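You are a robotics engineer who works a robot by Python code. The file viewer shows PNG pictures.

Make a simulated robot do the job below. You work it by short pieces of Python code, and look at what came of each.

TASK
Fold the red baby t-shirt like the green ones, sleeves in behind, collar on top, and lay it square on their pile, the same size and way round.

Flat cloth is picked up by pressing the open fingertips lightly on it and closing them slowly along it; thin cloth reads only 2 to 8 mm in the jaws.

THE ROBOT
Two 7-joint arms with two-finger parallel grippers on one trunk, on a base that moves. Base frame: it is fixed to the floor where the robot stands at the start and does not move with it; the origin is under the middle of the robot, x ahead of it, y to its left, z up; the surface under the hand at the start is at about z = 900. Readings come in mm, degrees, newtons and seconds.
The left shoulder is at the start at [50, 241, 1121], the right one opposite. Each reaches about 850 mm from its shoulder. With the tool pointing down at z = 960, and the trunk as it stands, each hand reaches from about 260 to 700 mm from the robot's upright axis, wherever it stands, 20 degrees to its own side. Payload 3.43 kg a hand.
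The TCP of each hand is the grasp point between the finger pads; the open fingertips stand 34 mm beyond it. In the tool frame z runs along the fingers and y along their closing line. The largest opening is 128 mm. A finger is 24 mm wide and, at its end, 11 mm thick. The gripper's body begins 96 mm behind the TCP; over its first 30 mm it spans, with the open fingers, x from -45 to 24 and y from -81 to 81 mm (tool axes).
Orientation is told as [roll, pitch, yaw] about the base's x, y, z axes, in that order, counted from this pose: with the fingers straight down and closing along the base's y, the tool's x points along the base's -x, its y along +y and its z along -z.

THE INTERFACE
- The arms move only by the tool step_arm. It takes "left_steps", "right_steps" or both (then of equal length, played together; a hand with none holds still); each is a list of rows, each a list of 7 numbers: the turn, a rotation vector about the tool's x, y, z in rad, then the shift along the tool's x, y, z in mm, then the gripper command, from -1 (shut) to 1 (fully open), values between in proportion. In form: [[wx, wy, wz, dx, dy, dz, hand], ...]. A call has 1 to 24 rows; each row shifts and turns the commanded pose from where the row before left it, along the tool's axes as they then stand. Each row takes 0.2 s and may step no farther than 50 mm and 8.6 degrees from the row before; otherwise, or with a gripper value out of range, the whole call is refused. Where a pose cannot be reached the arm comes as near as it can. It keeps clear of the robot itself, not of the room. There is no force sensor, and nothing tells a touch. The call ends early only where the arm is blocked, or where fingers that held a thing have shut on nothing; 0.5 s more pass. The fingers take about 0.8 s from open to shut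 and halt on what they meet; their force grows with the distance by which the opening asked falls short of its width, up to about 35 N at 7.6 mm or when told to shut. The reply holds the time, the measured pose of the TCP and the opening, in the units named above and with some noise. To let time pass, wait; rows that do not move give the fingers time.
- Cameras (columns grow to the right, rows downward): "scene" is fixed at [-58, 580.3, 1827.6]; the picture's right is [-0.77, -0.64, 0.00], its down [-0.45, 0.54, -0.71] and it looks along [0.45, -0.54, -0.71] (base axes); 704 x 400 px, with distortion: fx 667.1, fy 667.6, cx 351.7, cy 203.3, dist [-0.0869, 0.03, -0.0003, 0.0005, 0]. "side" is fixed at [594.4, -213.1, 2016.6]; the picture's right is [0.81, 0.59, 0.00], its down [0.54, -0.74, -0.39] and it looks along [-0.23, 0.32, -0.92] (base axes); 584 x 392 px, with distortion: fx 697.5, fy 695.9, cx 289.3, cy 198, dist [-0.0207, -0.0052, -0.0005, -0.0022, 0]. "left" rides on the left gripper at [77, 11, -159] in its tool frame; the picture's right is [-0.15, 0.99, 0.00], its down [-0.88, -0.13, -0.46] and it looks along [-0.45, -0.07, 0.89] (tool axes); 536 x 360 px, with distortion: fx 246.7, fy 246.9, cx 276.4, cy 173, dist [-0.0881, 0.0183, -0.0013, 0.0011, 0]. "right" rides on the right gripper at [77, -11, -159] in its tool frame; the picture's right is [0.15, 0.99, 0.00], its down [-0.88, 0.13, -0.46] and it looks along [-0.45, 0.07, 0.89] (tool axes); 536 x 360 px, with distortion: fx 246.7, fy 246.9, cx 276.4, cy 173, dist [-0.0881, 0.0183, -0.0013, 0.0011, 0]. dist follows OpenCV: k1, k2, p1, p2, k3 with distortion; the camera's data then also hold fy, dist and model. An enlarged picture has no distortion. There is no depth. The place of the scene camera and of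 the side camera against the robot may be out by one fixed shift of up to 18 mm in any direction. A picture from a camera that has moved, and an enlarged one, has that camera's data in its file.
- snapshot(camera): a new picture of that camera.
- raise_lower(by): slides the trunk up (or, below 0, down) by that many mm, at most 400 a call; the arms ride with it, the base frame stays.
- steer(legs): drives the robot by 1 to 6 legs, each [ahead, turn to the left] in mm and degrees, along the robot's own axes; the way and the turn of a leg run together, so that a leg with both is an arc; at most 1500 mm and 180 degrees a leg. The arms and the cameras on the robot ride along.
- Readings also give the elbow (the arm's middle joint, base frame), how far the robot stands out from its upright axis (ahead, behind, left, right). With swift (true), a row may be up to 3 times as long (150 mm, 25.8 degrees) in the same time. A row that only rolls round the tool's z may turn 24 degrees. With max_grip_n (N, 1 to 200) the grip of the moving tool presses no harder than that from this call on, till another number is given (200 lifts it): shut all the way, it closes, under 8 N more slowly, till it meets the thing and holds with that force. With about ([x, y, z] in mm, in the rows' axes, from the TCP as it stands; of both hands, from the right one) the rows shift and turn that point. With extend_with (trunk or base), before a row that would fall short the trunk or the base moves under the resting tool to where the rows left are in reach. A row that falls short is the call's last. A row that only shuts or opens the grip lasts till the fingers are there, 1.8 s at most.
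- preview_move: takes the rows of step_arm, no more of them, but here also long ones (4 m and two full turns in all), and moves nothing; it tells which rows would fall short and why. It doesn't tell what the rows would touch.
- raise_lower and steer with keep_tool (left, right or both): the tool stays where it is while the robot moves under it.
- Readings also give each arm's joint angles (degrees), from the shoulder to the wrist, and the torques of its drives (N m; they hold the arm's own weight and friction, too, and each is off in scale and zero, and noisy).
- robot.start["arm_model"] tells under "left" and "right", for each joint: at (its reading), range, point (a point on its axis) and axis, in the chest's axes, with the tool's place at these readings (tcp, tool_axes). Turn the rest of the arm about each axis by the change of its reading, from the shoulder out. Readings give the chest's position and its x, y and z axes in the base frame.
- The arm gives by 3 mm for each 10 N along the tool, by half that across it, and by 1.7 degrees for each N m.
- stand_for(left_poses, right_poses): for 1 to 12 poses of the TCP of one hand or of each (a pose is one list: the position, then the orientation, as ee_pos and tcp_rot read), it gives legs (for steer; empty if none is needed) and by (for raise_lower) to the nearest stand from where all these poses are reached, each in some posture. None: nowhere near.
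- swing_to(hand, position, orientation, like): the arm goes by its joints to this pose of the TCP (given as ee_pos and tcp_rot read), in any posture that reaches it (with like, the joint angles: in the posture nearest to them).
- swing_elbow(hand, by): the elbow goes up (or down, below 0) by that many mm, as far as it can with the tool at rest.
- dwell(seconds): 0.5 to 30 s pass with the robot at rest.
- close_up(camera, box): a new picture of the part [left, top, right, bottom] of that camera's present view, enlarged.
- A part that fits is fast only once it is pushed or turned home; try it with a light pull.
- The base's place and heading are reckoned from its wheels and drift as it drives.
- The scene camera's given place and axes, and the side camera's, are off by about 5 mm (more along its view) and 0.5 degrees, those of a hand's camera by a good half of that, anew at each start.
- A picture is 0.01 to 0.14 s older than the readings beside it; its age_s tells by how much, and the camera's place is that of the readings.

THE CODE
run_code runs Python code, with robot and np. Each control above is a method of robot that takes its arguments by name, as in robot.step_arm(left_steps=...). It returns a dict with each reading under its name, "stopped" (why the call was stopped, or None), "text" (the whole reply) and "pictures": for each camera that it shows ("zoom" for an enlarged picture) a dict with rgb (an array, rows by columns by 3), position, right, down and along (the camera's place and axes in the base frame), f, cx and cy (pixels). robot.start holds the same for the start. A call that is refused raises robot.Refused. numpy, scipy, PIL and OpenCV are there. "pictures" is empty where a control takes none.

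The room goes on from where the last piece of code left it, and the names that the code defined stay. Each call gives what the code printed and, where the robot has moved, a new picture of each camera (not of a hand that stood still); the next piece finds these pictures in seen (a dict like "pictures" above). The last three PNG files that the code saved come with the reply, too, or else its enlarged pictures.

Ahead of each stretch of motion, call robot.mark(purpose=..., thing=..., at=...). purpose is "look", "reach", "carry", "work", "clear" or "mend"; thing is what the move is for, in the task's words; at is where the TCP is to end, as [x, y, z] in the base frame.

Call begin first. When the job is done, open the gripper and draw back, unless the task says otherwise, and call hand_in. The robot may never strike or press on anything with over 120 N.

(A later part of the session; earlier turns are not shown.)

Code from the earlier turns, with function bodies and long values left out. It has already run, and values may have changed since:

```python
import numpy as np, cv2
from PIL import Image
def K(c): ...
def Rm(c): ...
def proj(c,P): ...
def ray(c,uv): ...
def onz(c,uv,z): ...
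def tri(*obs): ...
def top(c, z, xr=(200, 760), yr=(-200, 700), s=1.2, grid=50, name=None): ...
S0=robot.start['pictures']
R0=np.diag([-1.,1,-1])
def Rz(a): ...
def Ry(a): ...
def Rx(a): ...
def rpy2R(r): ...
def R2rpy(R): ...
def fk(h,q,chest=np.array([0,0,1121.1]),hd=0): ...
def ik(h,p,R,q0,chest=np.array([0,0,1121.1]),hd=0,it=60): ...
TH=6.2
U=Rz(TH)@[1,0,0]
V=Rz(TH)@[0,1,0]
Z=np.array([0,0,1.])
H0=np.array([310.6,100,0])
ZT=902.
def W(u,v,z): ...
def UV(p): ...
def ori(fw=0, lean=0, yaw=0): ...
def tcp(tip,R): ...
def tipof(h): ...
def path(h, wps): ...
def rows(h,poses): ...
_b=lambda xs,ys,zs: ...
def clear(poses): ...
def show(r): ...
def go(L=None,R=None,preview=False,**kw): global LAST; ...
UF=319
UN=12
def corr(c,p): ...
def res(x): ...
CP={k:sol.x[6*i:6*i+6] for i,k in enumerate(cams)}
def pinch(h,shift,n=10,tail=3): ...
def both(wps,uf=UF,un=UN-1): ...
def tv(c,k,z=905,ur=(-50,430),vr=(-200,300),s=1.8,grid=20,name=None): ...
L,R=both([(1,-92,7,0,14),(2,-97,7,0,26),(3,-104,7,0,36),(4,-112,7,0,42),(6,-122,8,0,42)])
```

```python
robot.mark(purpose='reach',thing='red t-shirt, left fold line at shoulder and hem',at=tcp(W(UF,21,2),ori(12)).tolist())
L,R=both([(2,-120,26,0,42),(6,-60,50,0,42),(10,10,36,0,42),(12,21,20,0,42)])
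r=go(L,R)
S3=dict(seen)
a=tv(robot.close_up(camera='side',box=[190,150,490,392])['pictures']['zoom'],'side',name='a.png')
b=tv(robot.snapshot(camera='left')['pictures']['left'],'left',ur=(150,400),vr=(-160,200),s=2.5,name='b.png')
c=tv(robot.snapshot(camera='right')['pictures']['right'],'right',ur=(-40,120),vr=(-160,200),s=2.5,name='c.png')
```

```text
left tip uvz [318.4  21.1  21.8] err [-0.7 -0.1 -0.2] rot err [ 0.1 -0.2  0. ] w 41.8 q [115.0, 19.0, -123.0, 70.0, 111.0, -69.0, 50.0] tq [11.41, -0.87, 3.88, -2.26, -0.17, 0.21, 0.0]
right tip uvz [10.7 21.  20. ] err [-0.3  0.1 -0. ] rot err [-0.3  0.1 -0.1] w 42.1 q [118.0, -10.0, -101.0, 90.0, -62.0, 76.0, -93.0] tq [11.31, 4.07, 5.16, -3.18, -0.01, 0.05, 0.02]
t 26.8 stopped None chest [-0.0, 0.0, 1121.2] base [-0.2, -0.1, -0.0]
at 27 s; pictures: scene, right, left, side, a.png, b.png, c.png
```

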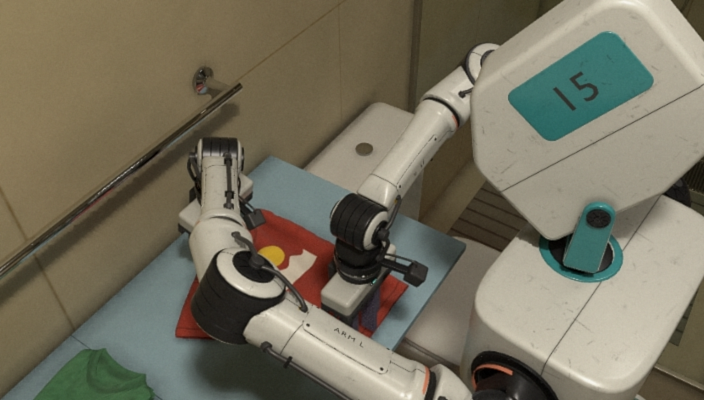

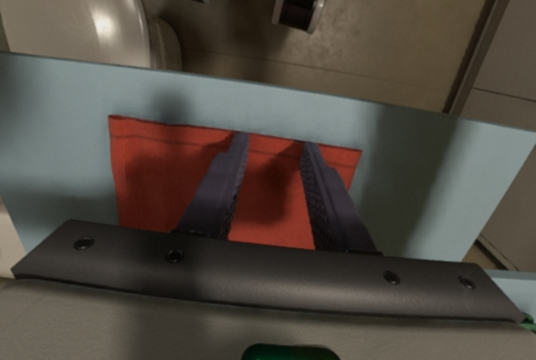

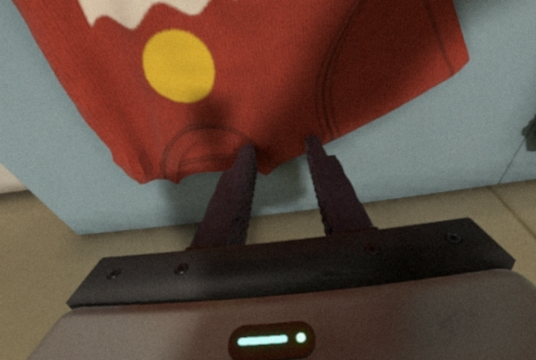

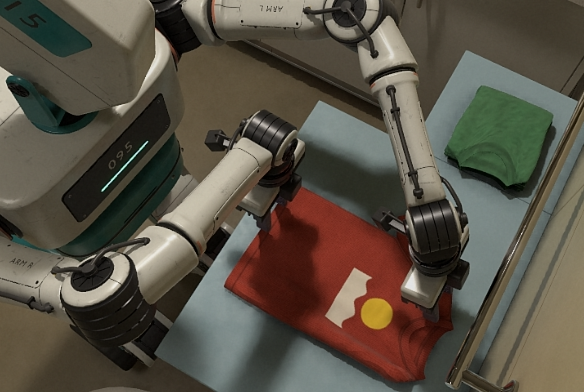

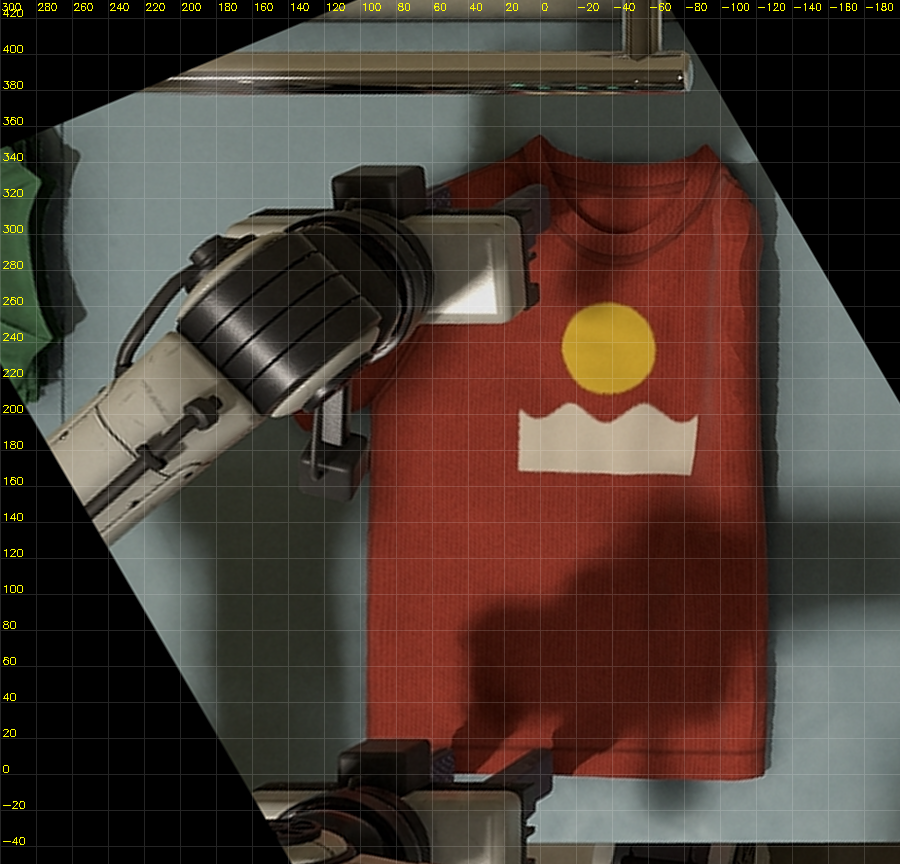

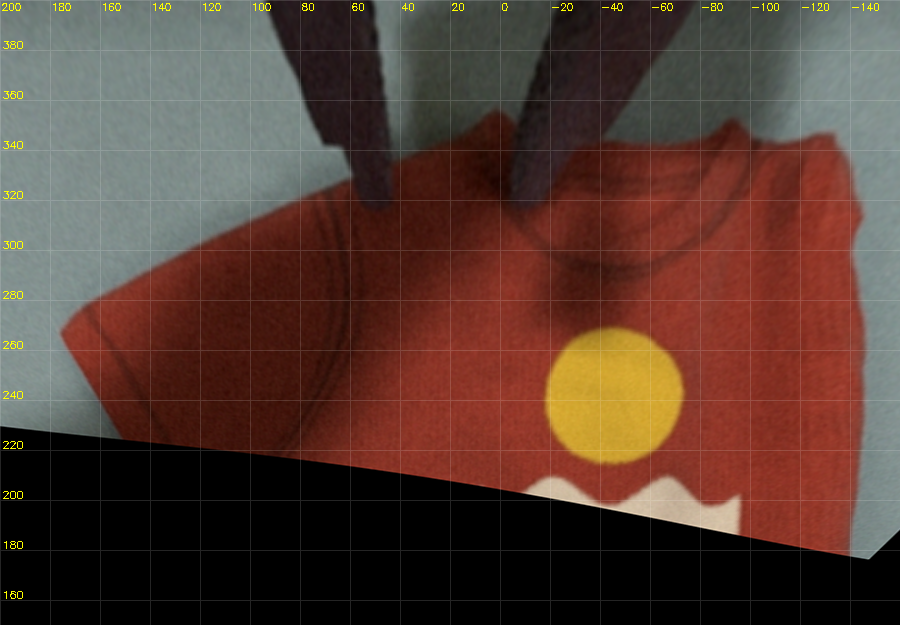

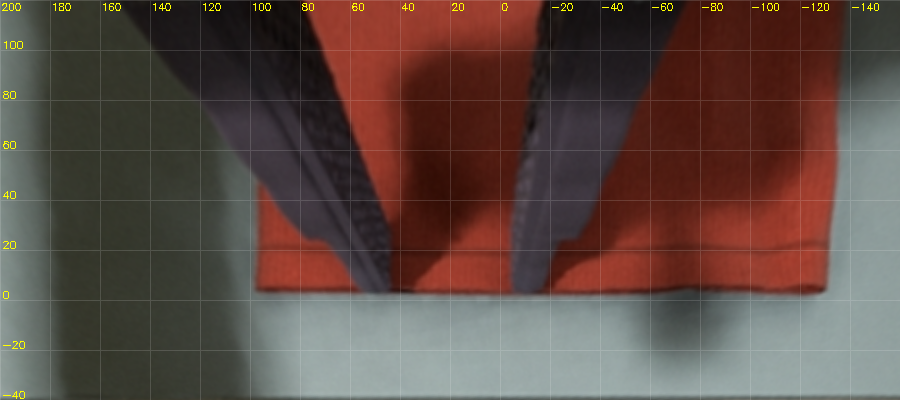

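```python
r=go([(3,W(UF,22,5),ori(12),42),(5,W(UF,22,0.5),ori(12),42)],[(3,W(UN,19,3),ori(0),42),(5,W(UN,19,-2),ori(0),42)])
r=go(pinch('left',-18*V),pinch('right',-18*V))
tv(robot.close_up(camera='side',box=[190,150,490,392])['pictures']['zoom'],'side',name='a.png')
Image.fromarray(robot.close_up(camera='right',box=[200,100,350,200])['pictures']['zoom']['rgb']).save('b.png')
Image.fromarray(robot.close_up(camera='left',box=[205,100,355,200])['pictures']['zoom']['rgb']).save('c.png')
```

```text
left tip uvz [318.7  22.1   2.9] err [-0.4 -0.1  2.3] rot err [ 0.2 -0.3  0. ] w 41.8 q [113.0, 18.0, -123.0, 68.0, 111.0, -68.0, 48.0] tq [9.92, -0.75, 3.17, -1.57, 0.01, 0.12, -0.08]
right tip uvz [11.8 18.8  0.4] err [-0.2 -0.1  2.4] rot err [-0.2 -0.  -0.1] w 41.9 q [116.0, -10.0, -103.0, 91.0, -64.0, 74.0, -92.0] tq [9.06, 2.24, 3.94, -2.35, 0.07, -0.12, 0.04]
t 28.1 stopped None chest [-0.5, -0.3, 1121.4] base [-0.2, -0.1, -0.0]
left tip uvz [318.8   4.9   2.9] err [-0.5  0.8  2.3] rot err [ 0.1 -0.3  0. ] w 4.1 q [112.0, 16.0, -122.0, 66.0, 111.0, -69.0, 49.0] tq [9.51, -1.04, 3.22, -1.55, 0.08, 0.27, -0.06]
right tip uvz [11.7  2.3  0.5] err [-0.5  1.1  2.5] rot err [ 0.2 -0.2 -0.1] w 4.1 q [116.0, -6.0, -103.0, 95.0, -65.0, 73.0, -92.0] tq [9.68, 3.32, 3.09, -1.92, 0.11, 0.59, -0.01]
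t 31.3 stopped None chest [-0.7, -0.0, 1121.2] base [-0.2, -0.1, -0.0]
at 31 s; pictures: scene, right, left, side, a.png, b.png, c.png
```

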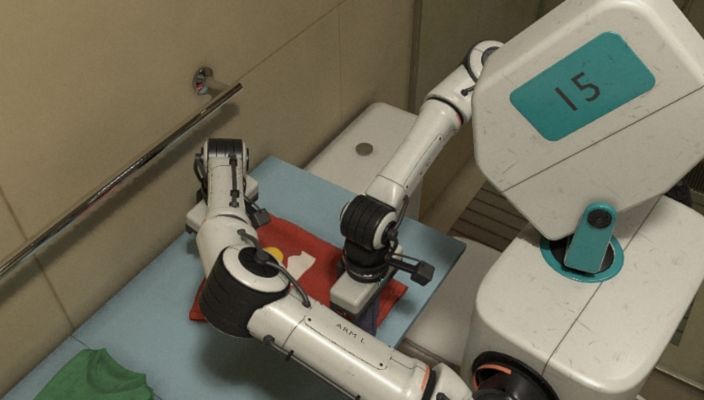

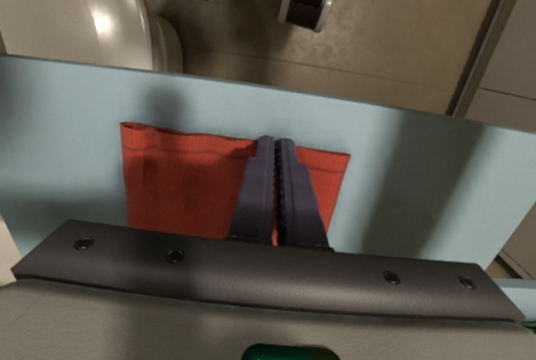

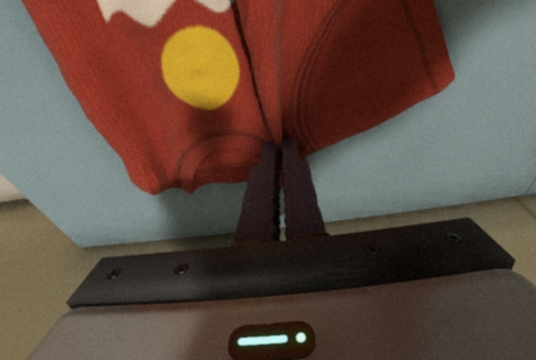

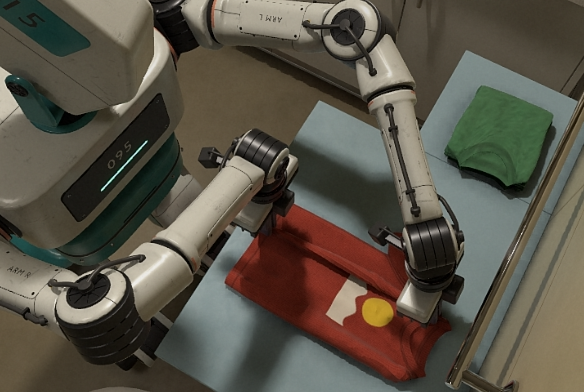

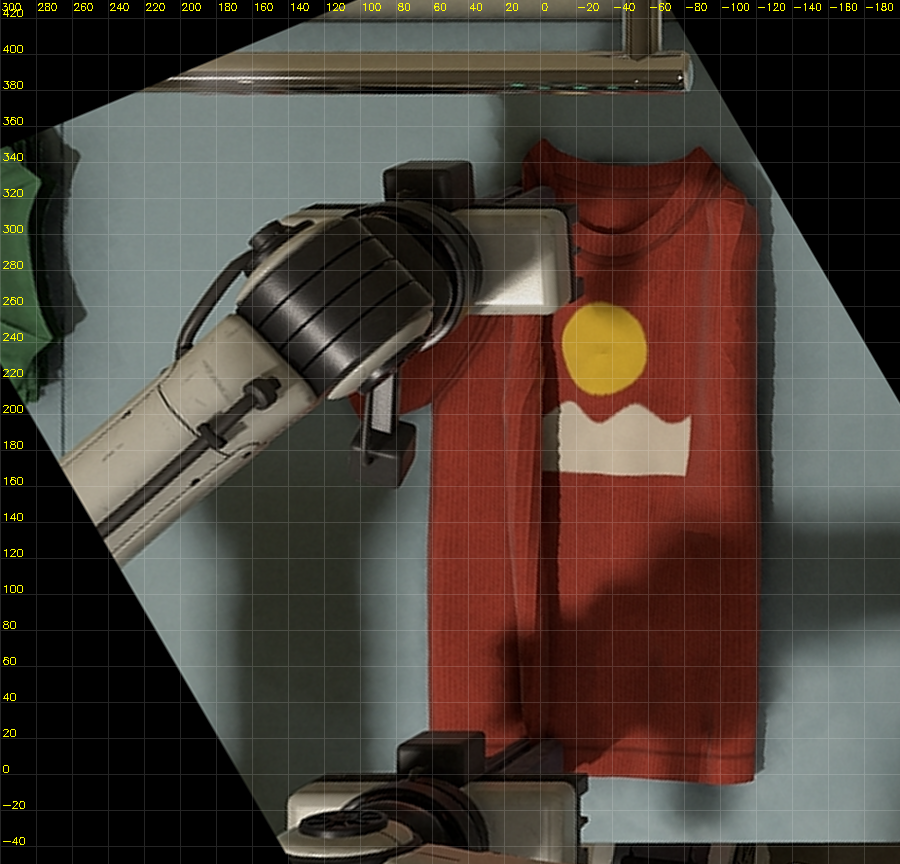

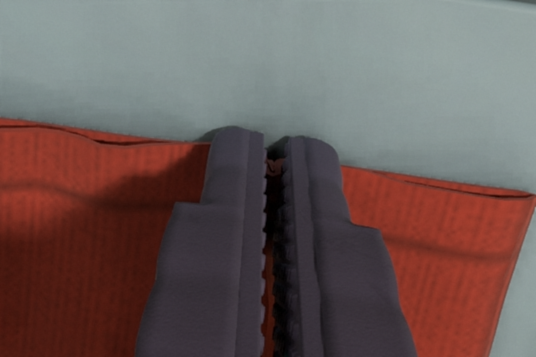

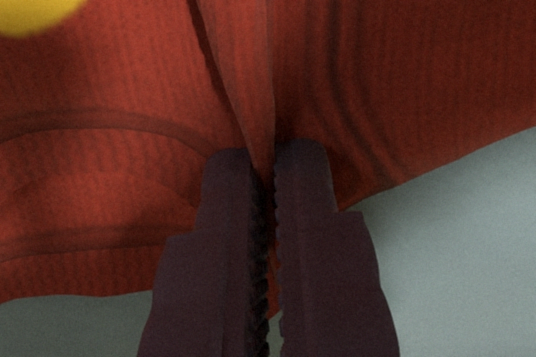

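```python
L,R=both([(2,0,12,0,0),(6,-17,62,0,0),(10,-52,108,0,0),(13,-90,133,0,0),(16,-120,143,0,0)],un=UN)
print(clear(path('left',L)))
robot.mark(purpose='work',thing='red t-shirt, fold the left side and sleeve in behind',at=tcp(W(UF,5,10),ori(12)).tolist())
r=go(L,R)
S4=dict(seen)
_=robot.close_up(camera='scene',box=[190,150,440,340]);_=robot.close_up(camera='right',box=[220,80,380,190]);_=robot.close_up(camera='left',box=[180,0,420,170])
```

```text
(22, 87)
left tip uvz [ 318.3 -120.   144.5] err [-0.5 -0.1 -0.4] rot err [ 0.1  0.2 -0.2] w 4.1 q [119.0, -5.0, -115.0, 44.0, 114.0, -82.0, 50.0] tq [10.73, 2.15, 2.36, -3.31, -0.41, 0.26, -0.17]
right tip uvz [  11.6 -120.3  142.5] err [-0.4 -0.3 -0.5] rot err [-0.1 -0.  -0. ] w 4.1 q [127.0, 18.0, -93.0, 103.0, -54.0, 90.0, -101.0] tq [10.62, 1.14, 5.01, -4.24, 0.17, 0.25, -0.01]
t 35.1 stopped None chest [0.1, 0.2, 1120.9] base [-0.2, -0.1, -0.0]
at 35 s; pictures: scene, right, left, side, 066_zoom.png, 067_zoom.png, 068_zoom.png
```

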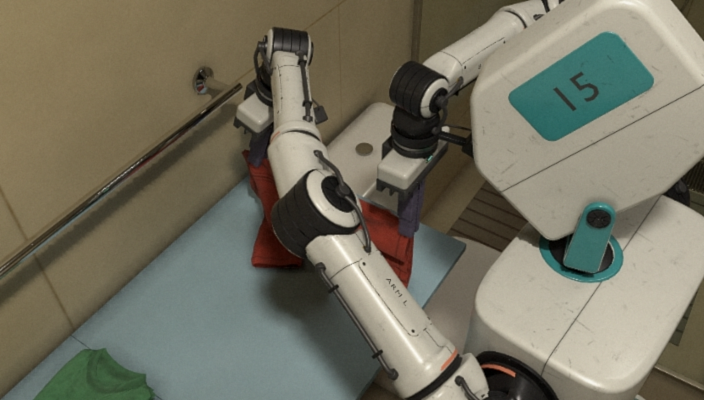

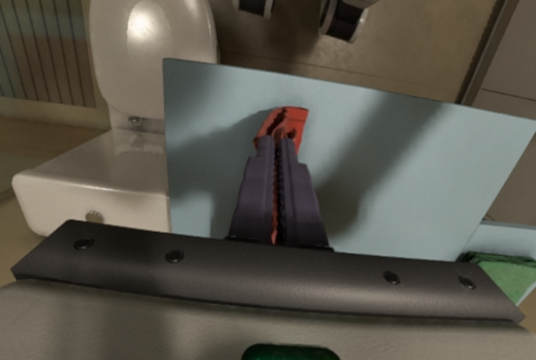

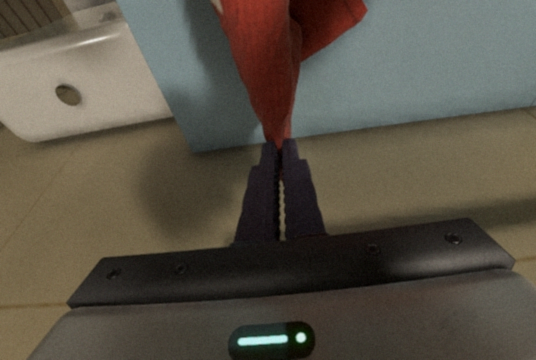

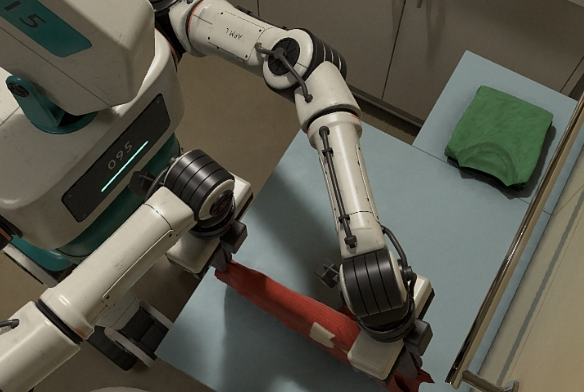

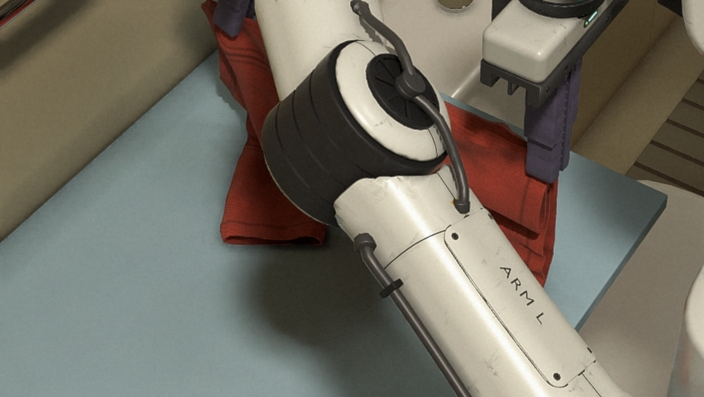

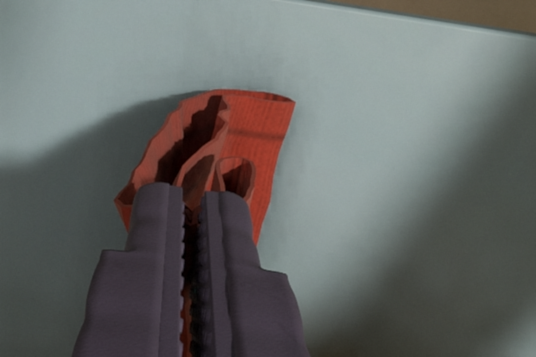

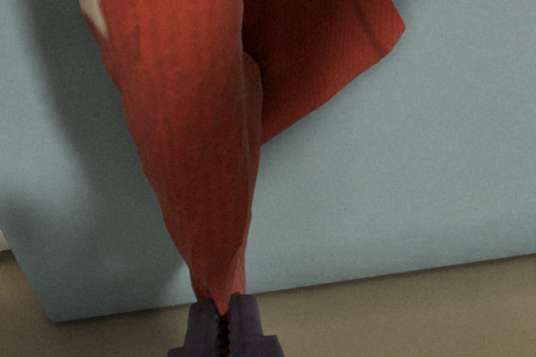

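```python
print('right sleeve tip',UV(onz(corr(S4['left'],CP['left']),(367,11),905)).round(),UV(onz(corr(S4['scene'],CP['scene']),(252,265),905)).round())
print('right flap hem corner',UV(onz(corr(S4['right'],CP['right']),(308,110),905)).round(),'touch-down',UV(onz(corr(S4['right'],CP['right']),(279,107),905)).round())
_=robot.close_up(camera='left',box=[250,0,370,80]);_=robot.close_up(camera='scene',box=[215,160,345,280]);_=robot.close_up(camera='side',box=[200,240,440,392])
```

```text
right sleeve tip [223.  72.   3.] [260. -15.   3.]
right flap hem corner [-27.  20.   3.] touch-down [-26.  -2.   3.]
at 36 s; pictures: 070_zoom.png, 071_zoom.png, 072_zoom.png
```

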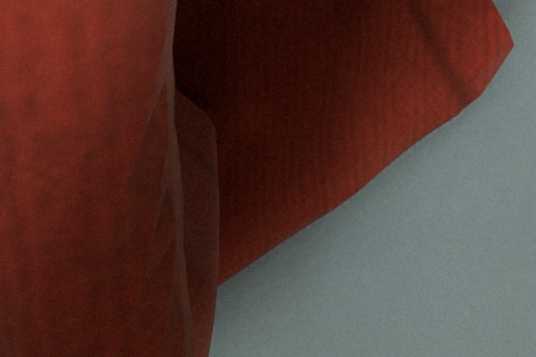

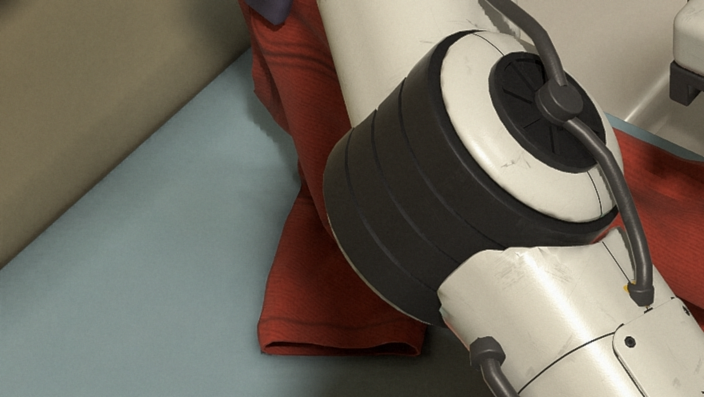

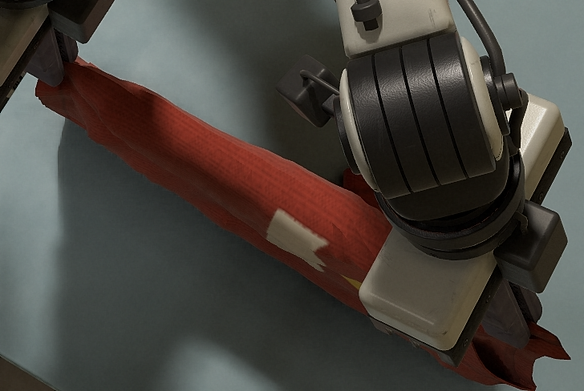

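```python
L,_=both([(3,-101,129,0,0),(7,-66,92,0,0),(11,-36,54,0,0),(14,-12,24,0,0),(17,5,9,0,0)],un=UN)
_,R=both([(3,-102,118,0,0),(7,-70,70,0,0),(11,-40,36,0,0),(14,-15,16,0,0),(17,3,8,0,0)],un=UN)
r=go(L,R)
tv(robot.close_up(camera='side',box=[190,150,490,392])['pictures']['zoom'],'side',z=912,name='a.png')
Image.fromarray(robot.close_up(camera='right',box=[100,80,350,245])['pictures']['zoom']['rgb']).save('b.png')
Image.fromarray(robot.close_up(camera='left',box=[80,0,380,200])['pictures']['zoom']['rgb']).save('c.png')
```

```text
left tip uvz [319.1   5.5  10.7] err [-0.2  0.4 -0.4] rot err [ 0.1 -0.3  0.1] w 4.1 q [113.0, 17.0, -121.0, 67.0, 110.0, -69.0, 50.0] tq [11.38, -1.04, 3.99, -2.6, -0.22, 0.11, -0.08]
right tip uvz [11.9  2.9  7.8] err [-0.1  0.  -0.2] rot err [-0.2 -0.   0. ] w 4.1 q [116.0, -6.0, -102.0, 94.0, -64.0, 75.0, -92.0] tq [10.95, 3.68, 5.44, -2.99, 0.14, 0.01, -0.02]
t 40.3 stopped None chest [0.0, -0.1, 1120.6] base [-0.2, -0.1, -0.0]
at 41 s; pictures: scene, right, left, side, a.png, b.png, c.png
```

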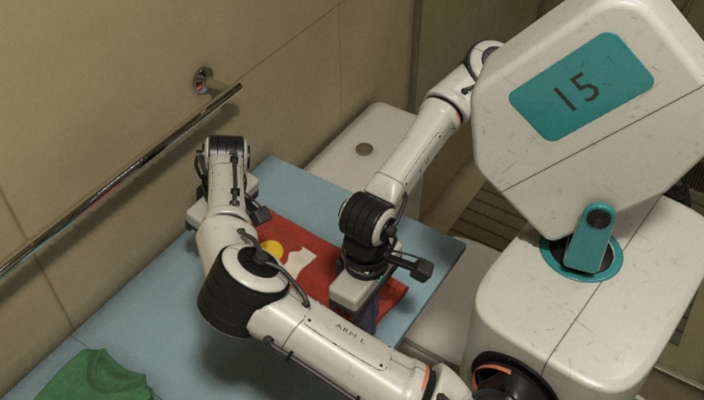

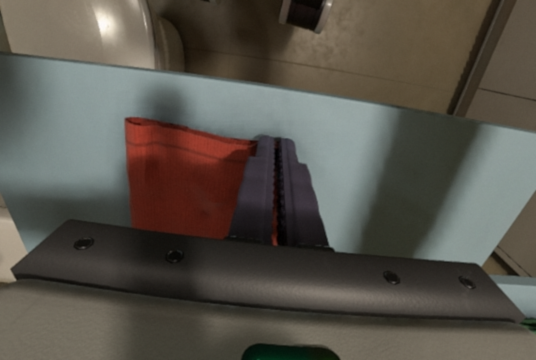

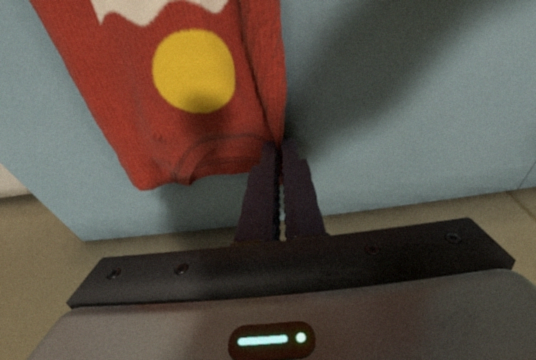

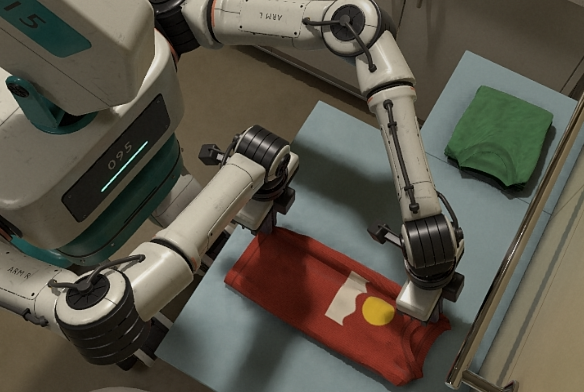

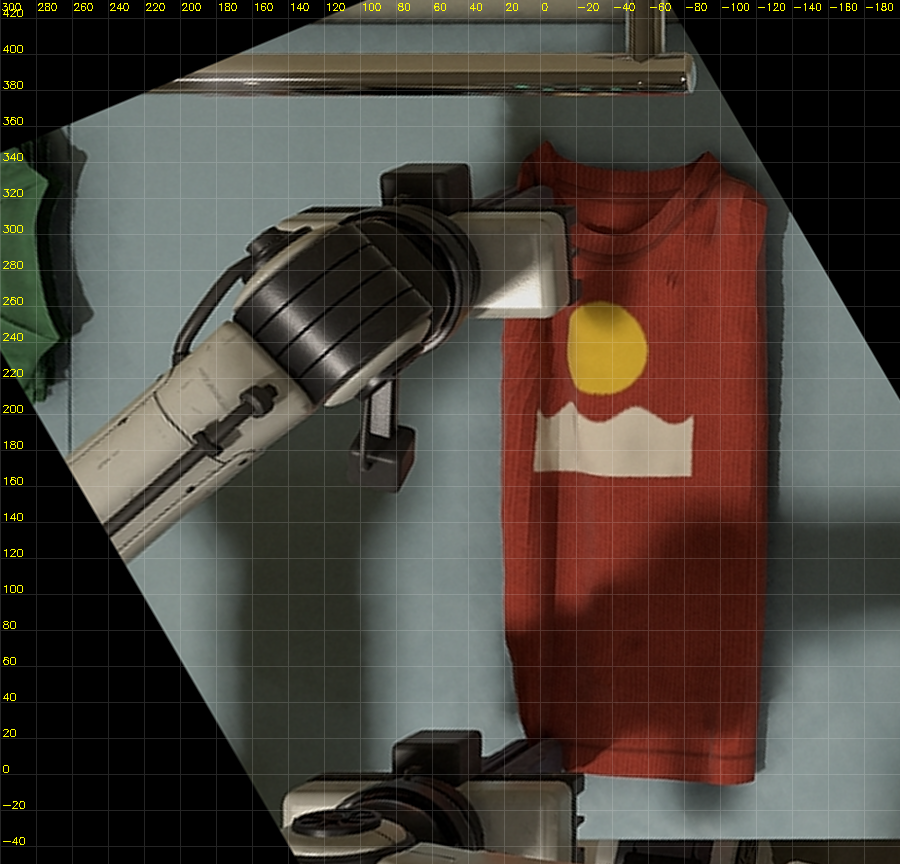

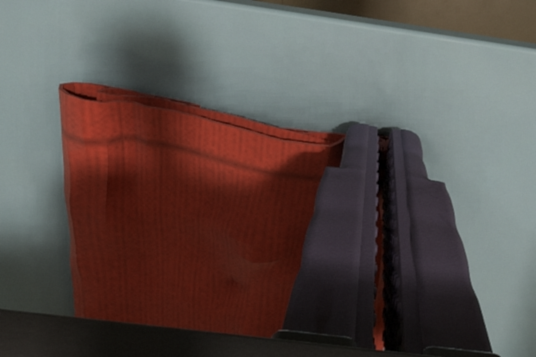

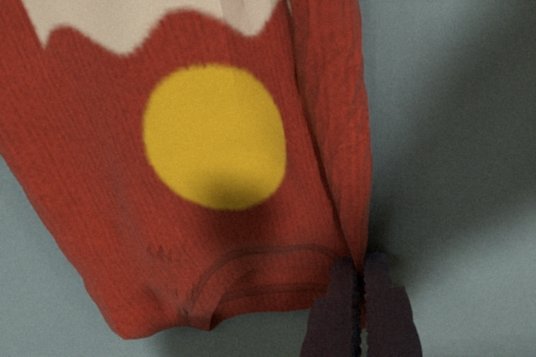

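```python
robot.mark(purpose='clear',thing='red t-shirt, left fold',at=tcp(W(UF,28,60),ori(12)).tolist())
L,_=both([(1,5,9,0,14),(2,9,9,0,26),(3,15,9,0,36),(4,21,9,0,42),(6,28,11,0,42)],un=UN)
_,R=both([(1,3,8,0,14),(2,7,8,0,26),(3,13,8,0,36),(4,19,8,0,42),(6,26,10,0,42)],un=UN)
r=go(L,R)
tv(robot.close_up(camera='side',box=[190,150,490,392])['pictures']['zoom'],'side',z=912,name='a.png')
Image.fromarray(robot.close_up(camera='right',box=[100,80,350,245])['pictures']['zoom']['rgb']).save('b.png')
Image.fromarray(robot.close_up(camera='left',box=[80,0,380,200])['pictures']['zoom']['rgb']).save('c.png')
```

```text
left tip uvz [319.5  28.1  13.4] err [0.6 0.2 0.5] rot err [-0.1  0.2  0.1] w 42.5 q [114.0, 20.0, -123.0, 69.0, 111.0, -69.0, 48.0] tq [11.26, -0.8, 4.07, -2.42, -0.1, 0.06, -0.14]
right tip uvz [11.9 25.7  9.4] err [-0.1 -0.2 -0.6] rot err [-0.1 -0.  -0.1] w 42.1 q [116.0, -10.0, -101.0, 90.0, -64.0, 76.0, -92.0] tq [11.97, 4.11, 5.29, -3.17, 0.02, 0.05, 0.05]
t 47.3 stopped None chest [-0.0, 0.0, 1122.0] base [-0.2, -0.1, -0.0]
at 48 s; pictures: scene, right, left, side, a.png, b.png, c.png
```

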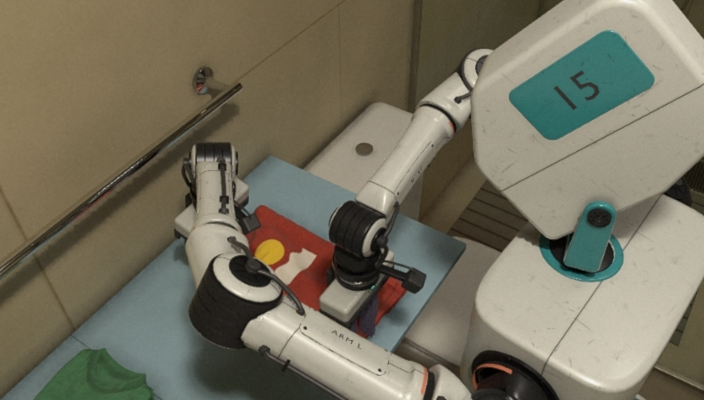

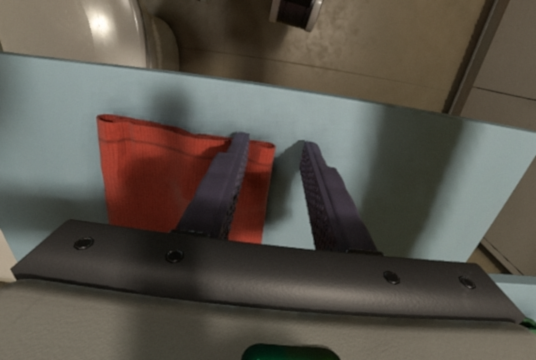

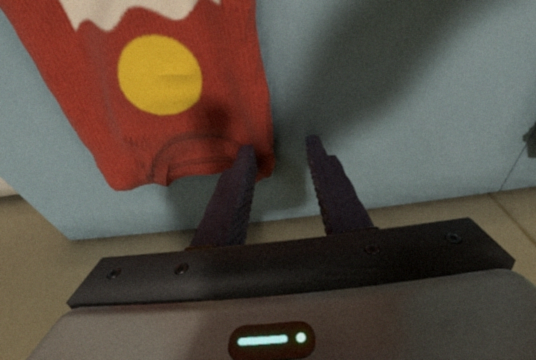

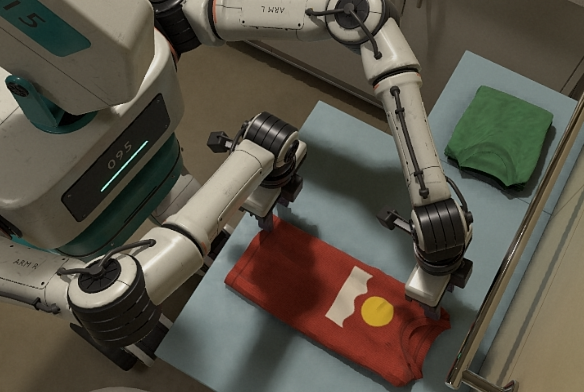

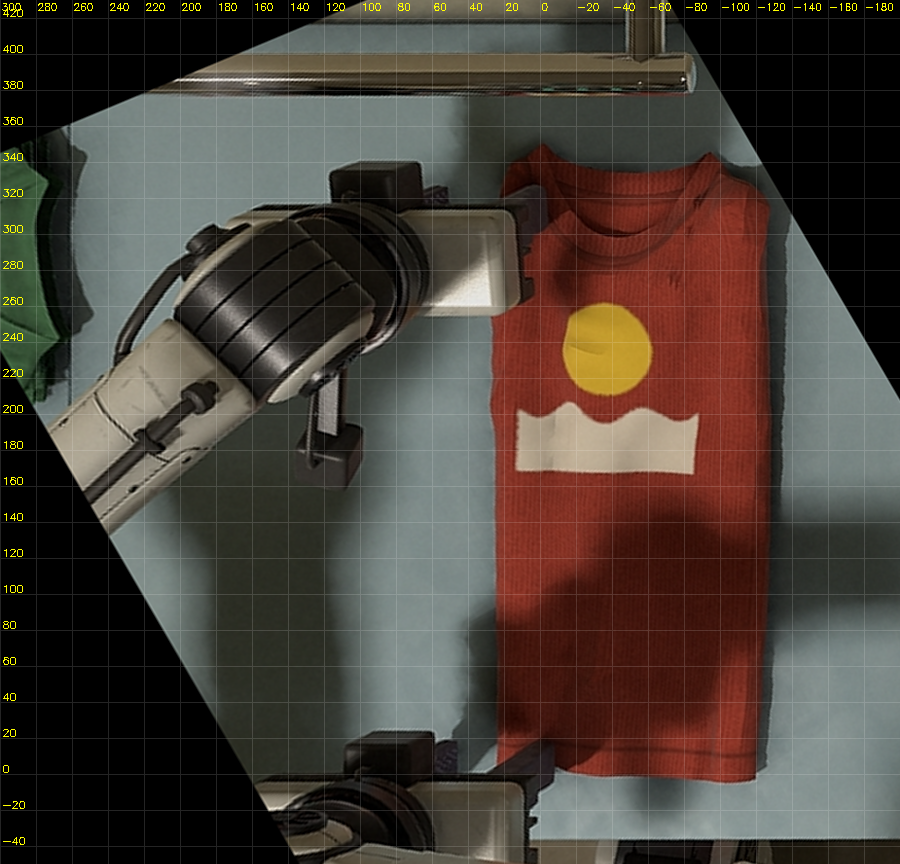

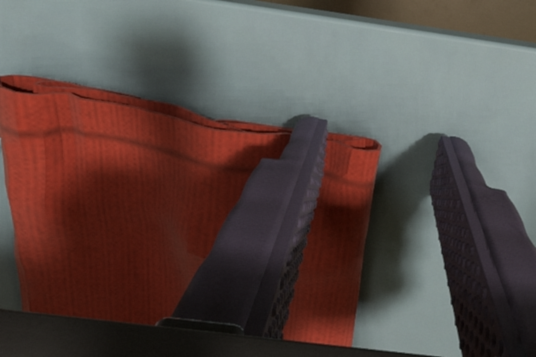

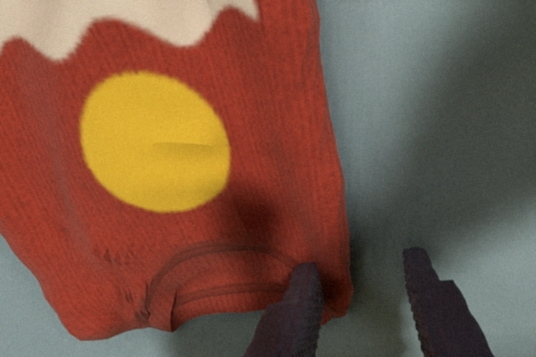

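```python
def ridge(C,phi,tl,tr,d=56,lean=0):
    # C: uvz of the ridge's middle at fingertip level; phi: its turn; tl,tr: wrists tilted toward the right hand's side
    B=Rz(TH+phi);c=W(*C);o={}
    for h,s,t in(('left',1,tl),('right',-1,tr)):
        R=B@Ry(-lean)@Rx(t)@Rz(90)@R0
        o[h]=(c+B@Ry(-lean)@np.array([0,s*d,10.])+10*R[:,2],R)
    return o
def hand_pts(tip,R):
    g=lambda a,b:np.linspace(a,b,max(2,int(abs(b-a)/8)+1))
    P=np.r_[_b(g(-13,13),g(-40,40),g(-96,34)),_b(g(-24,24),g(-81,81),g(-150,-96)),_b(g(-45,-24),g(-25,25),g(-150,-105)),_b(g(58,102),g(-32,32),g(-188,-140)),_b(g(40,60),g(-20,20),g(-190,-170)),
      np.array([[48*np.cos(a),48*np.sin(a),z] for a in np.arange(0,6.28,.2) for z in np.arange(-280,-149,8)])]
    return P@R.T+tcp(tip,R)
from scipy.spatial import cKDTree
def hh(o): return cKDTree(hand_pts(*o['left'])).query(hand_pts(*o['right']))[0].min()
for tl,tr in((0,15),(0,20),(8,25),(8,28),(25,42),(25,45),(18,38)):
    o=ridge((281,262,150),-87.5,tl,tr)
    print(tl,tr,'hand-hand',hh(o).round(),'rail',clear([[tcp(o['left'][0]+Z*k,o['left'][1]),o['left'][1],0] for k in range(-110,60,5)]))
KEY={'pick':ridge((175,-50,5),0,6,25),'hang':ridge((175,-40,205),0,6,25),'high':ridge((281,255,200),-87.5,25,44),'mid':ridge((281,335,115),-87.5,25,44),'end':ridge((281,432,45),-87.5,20,39)}
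qL0=np.array([113,17,-121,67,110,-69,100.]);qR0=np.array([125,10,-110,80,125,-80,-30.])
def test(u,v,hd,dz,keys):
    ch=W(u,v,0);ch[2]=1121+dz;out=[]
    for k in keys:
        for h,q0 in(('left',qL0),('right',qR0)):
            tip,R=KEY[k][h];q,e,er,pts=ik(h,tcp(tip,R),R,q0,ch,TH+hd,it=120)
            out.append(f"   {k} {h} q={q.round().astype(int).tolist()} e={e:.0f},{er:.0f} elbow={UV(pts[3]).round().astype(int).tolist()} wrist={UV(pts[5]).round().astype(int).tolist()}")
    print((u,v,hd,dz));print('\n'.join(out))
test(-300,200,-15,40,['pick','hang']);test(-300,200,12,40,['high','mid','end'])
test(-300,280,0,40,['high','mid','end'])
c=corr(S4['side'],CP['side'])
for z in(800,900,1000): print(z,[onz(c,p,z).round()[:2].tolist() for p in[(185,165),(175,200),(110,255),(183,110)]])
print('cabinet',[UV(onz(c,p,0)).round().tolist() for p in[(230,40),(410,140)]],[UV(onz(c,p,100)).round().tolist() for p in[(230,27),(415,122)]])
```

```text
0 15 hand-hand 7.0 rail (-37, 37)
0 20 hand-hand 21.0 rail (-37, 37)
8 25 hand-hand 7.0 rail (-11, 54)
8 28 hand-hand 14.0 rail (-11, 54)
25 42 hand-hand 3.0 rail (18, 69)
25 45 hand-hand 4.0 rail (18, 69)
18 38 hand-hand 6.0 rail (3, 69)
(-300, 200, -15, 40)
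   pick left q=[107, -16, -121, 49, 125, -82, 160] e=0,0 elbow=[60, 250, 334] wrist=[175, -21, 274]
   pick right q=[101, 38, -110, 72, 127, -74, -79] e=0,0 elbow=[-115, -281, 299] wrist=[175, -216, 251]
   hang left q=[121, -21, -116, 26, 132, -107, 149] e=0,0 elbow=[15, 233, 398] wrist=[175, -11, 474]
   hang right q=[117, 32, -104, 60, 134, -96, -74] e=0,0 elbow=[-114, -250, 380] wrist=[175, -206, 451]
(-300, 200, 12, 40)
   high left q=[117, -14, -107, 36, 109, -79, 39] e=0,0 elbow=[-22, 412, 390] wrist=[227, 253, 446]
   high right q=[156, 3, -133, 108, 104, -51, 97] e=0,0 elbow=[-64, 2, 537] wrist=[45, 245, 397]
   mid left q=[113, 3, -112, 59, 103, -67, 45] e=0,0 elbow=[-19, 505, 375] wrist=[227, 333, 361]
   mid right q=[146, -15, -136, 98, 101, -47, 109] e=0,0 elbow=[-46, 104, 495] wrist=[45, 325, 312]
   end left q=[107, 13, -115, 59, 104, -64, 35] e=0,0 elbow=[-22, 557, 338] wrist=[248, 431, 299]
   end right q=[119, -22, -126, 71, 93, -63, 102] e=0,0 elbow=[17, 155, 387] wrist=[62, 422, 257]
(-300, 280, 0, 40)
   high left q=[120, -7, -110, 45, 108, -80, 52] e=0,0 elbow=[18, 465, 405] wrist=[227, 253, 446]
   high right q=[155, 6, -132, 109, 100, -45, 90] e=0,0 elbow=[-105, 22, 533] wrist=[45, 245, 397]
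   mid left q=[118, 10, -116, 70, 101, -68, 60] e=0,0 elbow=[28, 555, 394] wrist=[227, 333, 361]
   mid right q=[148, -14, -134, 102, 95, -40, 107] e=0,0 elbow=[-79, 127, 503] wrist=[45, 325, 312]
   end left q=[112, 22, -120, 75, 100, -63, 52] e=0,0 elbow=[25, 622, 362] wrist=[248, 431, 299]
   end right q=[124, -22, -124, 80, 90, -56, 101] e=0,0 elbow=[-9, 170, 405] wrist=[62, 422, 257]
800 [[87.0, 140.0], [119.0, 72.0], [94.0, -82.0], [5.0, 232.0]]
900 [[129.0, 111.0], [158.0, 49.0], [136.0, -93.0], [54.0, 195.0]]
1000 [[171.0, 81.0], [198.0, 25.0], [177.0, -104.0], [103.0, 158.0]]
cabinet [[-660.0, 818.0, -902.0], [56.0, 779.0, -902.0]] [[-643.0, 804.0, -802.0], [51.0, 789.0, -802.0]]
at 48 s; pictures: none, as the robot has not moved
```

```python
def ridge(C,phi,tl,tr,d=57,lean=0,yl=-90,yr=90):
    B=Rz(TH+phi);c=W(*C);o={}
    for h,s,t,yw in(('left',1,tl,yl),('right',-1,tr,yr)):
        R=B@Ry(-lean)@Rx(t)@Rz(yw)@R0
        o[h]=(c+B@Ry(-lean)@np.array([0,s*d,10.])+10*R[:,2],R)
    return o
HP=np.r_[_b([-13,13],[-30,30],np.arange(-96,35,8)),_b([-45,24],[-81,-40,0,40,81],np.arange(-150,-95,6)),_b([60,103],[-30,30],[-190,-173,-156]),
  np.array([[48*np.cos(a),48*np.sin(a),z] for a in np.arange(0,6.28,.3) for z in(-150,-165,-180,-195)])]
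for yr in(90,-90):
  for tl,tr in((8,20),(10,22),(10,25),(10,30),(31,43),(31,46),(31,51),(25,38)):
    o=ridge((281,262,150),-87.5,tl,tr,yr=yr)
    wd=np.linalg.norm((o['left'][0]-270*o['left'][1][:,2])-(o['right'][0]-270*o['right'][1][:,2]))
    print(yr,tl,tr,'hand-hand',hh(o).round(),'wrists',wd.round(),'rail',clear([[tcp(o['left'][0]+Z*k,o['left'][1]),o['left'][1],0] for k in range(-110,60,5)]))
KEY={'pick':ridge((175,-50,5),0,9,22),'hang':ridge((175,-30,200),0,9,22),'high':ridge((281,255,195),-87.5,31,44),'end':ridge((281,412,45),-87.5,28,41)}
def margin(u,v,hd,dz,keys):
    m=[]
    for k in keys:
        for h,s in(('left',1),('right',-1)):
            tip,R=KEY[k][h];w=Rz(-hd)@(UV(tip-270*R[:,2])-[u,v,219+dz])-[50,s*241,0]
            D=np.linalg.norm(w)
            # most outward the elbow can lie on its circle
            a=(311**2-301**2+D*D)/(2*D);rr=np.sqrt(max(311**2-a*a,0));n=w/D
            ey=a*n[1]*s+rr*np.sqrt(1-n[1]**2)
            m.append((600-D,ey+121))
    return np.array(m)
for v in range(120,260,20):
    for nm,keys in(('pick',['pick','hang']),('place',['high','end'])):
        best=max(((min(margin(-300,v,hd,dz,keys)[:,0].min(),margin(-300,v,hd,dz,keys)[:,1].min()*.5),hd,dz) for hd in range(-40,45,3) for dz in(0,50,100)))
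        print(v,nm,np.round(best),end='   ')
    print()
```

```text
90 8 20 hand-hand 51.0 wrists 167.0 rail (-12, 6)
90 10 22 hand-hand 50.0 wrists 167.0 rail (-7, 13)
90 10 25 hand-hand 57.0 wrists 180.0 rail (-7, 13)
90 10 30 hand-hand 69.0 wrists 201.0 rail (-7, 13)
90 31 43 hand-hand 33.0 wrists 161.0 rail (14, 67)
90 31 46 hand-hand 40.0 wrists 172.0 rail (14, 67)
90 31 51 hand-hand 52.0 wrists 192.0 rail (14, 67)
90 25 38 hand-hand 41.0 wrists 167.0 rail (-7, 65)
-90 8 20 hand-hand 3.0 wrists 167.0 rail (-12, 6)
-90 10 22 hand-hand 2.0 wrists 167.0 rail (-7, 13)
-90 10 25 hand-hand 9.0 wrists 180.0 rail (-7, 13)
-90 10 30 hand-hand 25.0 wrists 201.0 rail (-7, 13)
-90 31 43 hand-hand 0.0 wrists 161.0 rail (14, 67)
-90 31 46 hand-hand 3.0 wrists 172.0 rail (14, 67)
-90 31 51 hand-hand 10.0 wrists 192.0 rail (14, 67)
-90 25 38 hand-hand 1.0 wrists 167.0 rail (-7, 65)
120 pick [ 73. -19. 100.]   120 place [ 23.  23. 100.]   
140 pick [ 66. -19. 100.]   140 place [ 23.  20. 100.]   
160 pick [ 55. -19. 100.]   160 place [24. 17. 50.]   
180 pick [ 51. -22. 100.]   180 place [ 27.  17. 100.]   
200 pick [ 42. -22. 100.]   200 place [ 32.  14. 100.]   
220 pick [ 28. -25. 100.]   220 place [ 34.  11. 100.]   
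240 pick [ 22. -25. 100.]   240 place [ 34.   8. 100.]
at 48 s; pictures: none, as the robot has not moved
```

```python
KEY={'pick':ridge((175,-50,5),0,11,22),'hang':ridge((175,-30,200),0,11,22),'high':ridge((281,255,195),-87.5,33,44),'mid':ridge((281,335,115),-87.5,33,44),'end':ridge((281,412,45),-87.5,33,44)}
qL0=np.array([113,17,-121,67,110,-69,-70.]);qR0=np.array([125,10,-110,80,125,-80,-30.])
test(-290,195,-20,90,['pick','hang']);test(-290,195,14,90,['high','mid','end']);test(-290,195,8,90,['high','mid','end'])
test(-290,195,14,40,['high','mid','end'])
o=KEY['end'];print(clear([[tcp(o['left'][0]+Z*k,o['left'][1]),o['left'][1],0] for k in range(-5,160,5)]),hh(o))
P=lambda h,k:[*tcp(*KEY[k][h]).round(1).tolist(),*R2rpy(KEY[k][h][1]).round(1).tolist()]
for ks in(['pick','hang'],['high','end'],['pick','high','end']):
    try:
        r=robot.stand_for(left_poses=[P('left',k) for k in ks],right_poses=[P('right',k) for k in ks]);print(ks,r['text'])
    except robot.Refused as e: print(e)
```

```text
(-290, 195, -20, 90)
   pick left q=[103, -12, -125, 55, 122, -80, -13] e=0,0 elbow=[89, 229, 366] wrist=[175, -42, 270]
   pick right q=[96, 29, -111, 68, 124, -70, -80] e=0,0 elbow=[-109, -271, 329] wrist=[175, -204, 256]
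   hang left q=[122, -8, -118, 52, 131, -98, -19] e=0,0 elbow=[65, 257, 464] wrist=[175, -23, 465]
   hang right q=[113, 26, -104, 64, 131, -89, -73] e=0,0 elbow=[-116, -252, 416] wrist=[175, -184, 451]
(-290, 195, 14, 90)
   high left q=[118, -6, -111, 62, 98, -64, -123] e=0,0 elbow=[-21, 458, 444] wrist=[196, 251, 423]
   high right q=[153, 1, -136, 115, 94, -49, 112] e=0,0 elbow=[-35, 22, 578] wrist=[44, 245, 392]
   mid left q=[113, 5, -119, 75, 91, -53, -119] e=0,0 elbow=[-22, 522, 422] wrist=[196, 331, 343]
   mid right q=[141, -17, -137, 101, 92, -47, 121] e=0,0 elbow=[-18, 123, 526] wrist=[44, 325, 312]
   end left q=[108, 14, -125, 78, 84, -44, -119] e=0,0 elbow=[-29, 569, 391] wrist=[196, 408, 273]
   end right q=[117, -22, -131, 81, 81, -62, 119] e=0,0 elbow=[36, 162, 423] wrist=[44, 402, 242]
(-290, 195, 8, 90)
   high left q=[120, 2, -114, 71, 97, -63, -117] e=0,0 elbow=[-3, 473, 458] wrist=[196, 251, 423]
   high right q=[152, -5, -134, 109, 97, -46, 108] e=0,0 elbow=[-58, 28, 574] wrist=[44, 245, 392]
   mid left q=[116, 13, -122, 83, 88, -53, -113] e=0,0 elbow=[-6, 535, 434] wrist=[196, 331, 343]
   mid right q=[140, -22, -135, 95, 95, -46, 116] e=0,0 elbow=[-34, 118, 516] wrist=[44, 325, 312]
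   end left q=[111, 22, -129, 86, 80, -44, -113] e=0,0 elbow=[-13, 581, 403] wrist=[196, 408, 273]
   end right q=[106, -22, -119, 75, 69, -71, 111] e=0,0 elbow=[45, 132, 376] wrist=[44, 401, 242]
(-290, 195, 14, 40)
   high left q=[121, -7, -108, 57, 102, -69, -128] e=0,0 elbow=[-28, 451, 409] wrist=[196, 251, 423]
   high right q=[157, 4, -134, 111, 103, -52, 101] e=0,0 elbow=[-53, 1, 540] wrist=[44, 245, 392]
   mid left q=[117, 6, -115, 73, 95, -58, -124] e=0,0 elbow=[-30, 523, 390] wrist=[196, 331, 343]
   mid right q=[147, -15, -135, 100, 101, -48, 112] e=0,0 elbow=[-37, 104, 500] wrist=[44, 325, 312]
   end left q=[112, 15, -122, 79, 89, -49, -124] e=0,0 elbow=[-38, 574, 362] wrist=[196, 408, 273]
   end right q=[126, -22, -130, 83, 90, -60, 115] e=0,0 elbow=[14, 157, 414] wrist=[44, 401, 242]
(21, 68) 28.39877870071406
['pick', 'hang'] legs: []
by: 100.0
['high', 'end'] legs: [[0.0, 78.7], [382.4, 0.0], [0.0, -78.7]]
by: 0.0
['pick', 'high', 'end'] legs: None
by: None
at 48 s; pictures: scene, side
```

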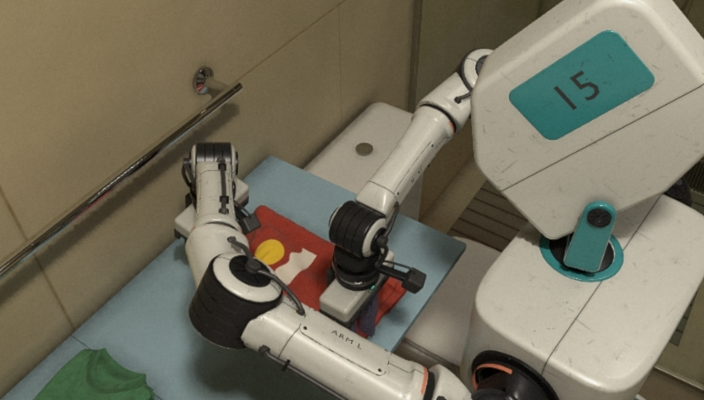

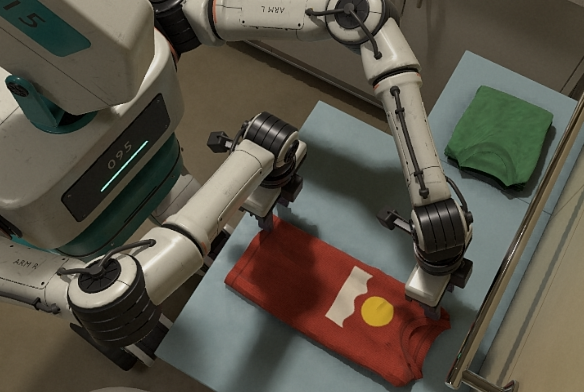

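```python
c=corr(S0['side'],CP['side'])
for p in[(215,5),(200,55),(160,70),(0,175),(0,340),(100,0)]: print('side',p,UV(onz(c,p,0)).round()[:2])
c=corr(S0['scene'],CP['scene'])
for p in[(700,10),(700,190),(700,330),(690,395),(440,390)]: print('scene',p,UV(onz(c,p,0)).round()[:2])
_=robot.close_up(camera='side',box=[0,0,300,200]);_=robot.close_up(camera='scene',box=[400,130,704,400])
```

```text
side (215, 5) [-787.  919.]
side (200, 55) [-716.  713.]
side (160, 70) [-801.  593.]
side (0, 175) [-1017.     8.]
side (0, 340) [-678. -405.]
side (100, 0) [-1155.   731.]
scene (700, 10) [ -101. -3353.]
scene (700, 190) [ -432. -1821.]
scene (700, 330) [ -590. -1127.]
scene (690, 395) [-622. -866.]
scene (440, 390) [  35. -473.]
at 48 s; pictures: 087_zoom.png, 088_zoom.png
```

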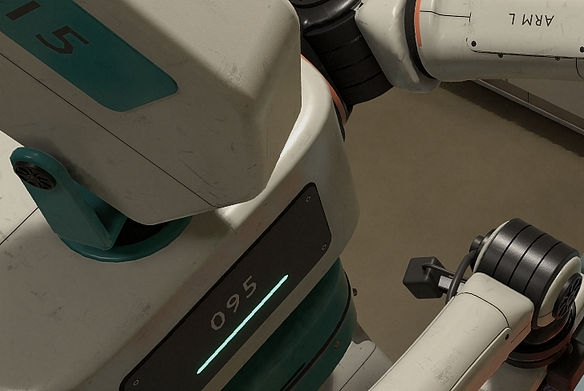

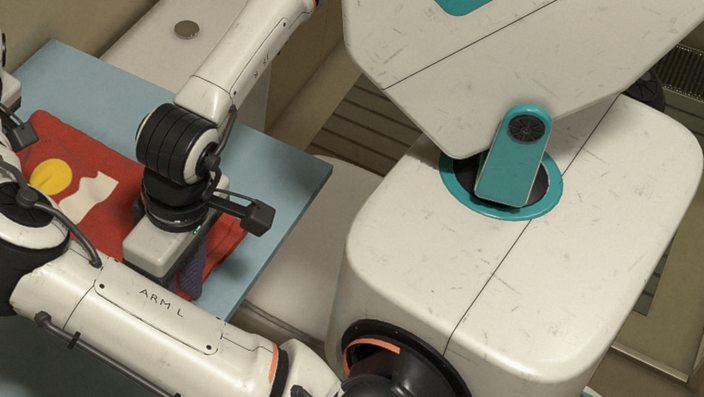

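```python
L=[(2,W(UF-2,29,34),ori(12),48),(6,W(265,25,68),ori(9,0,-20),52),(11,W(150,8,75),ori(2,0,-58),52),(15,np.array([400,105,ZT+75]),Rz(-70)@R0,52)]
R=[(2,W(UN,26,32),ori(0),48),(6,W(18,-40,66),ori(0),52),(11,W(32,-190,75),ori(0),52),(15,np.array([390,-170,ZT+75]),Rz(6)@R0,52)]
ps=go(L,R,preview=True)
print(min(hh({h:(ps[h][i][0]+34*ps[h][i][1][:,2],ps[h][i][1]) for h in ps}) for i in range(15)))
```

```text
left rail/wall (23, 88) max step 25.1 8.6
right rail/wall (240, 325) max step 33.5 0.1
every row is in reach
62.129145822280734
at 48 s; pictures: scene, side
```

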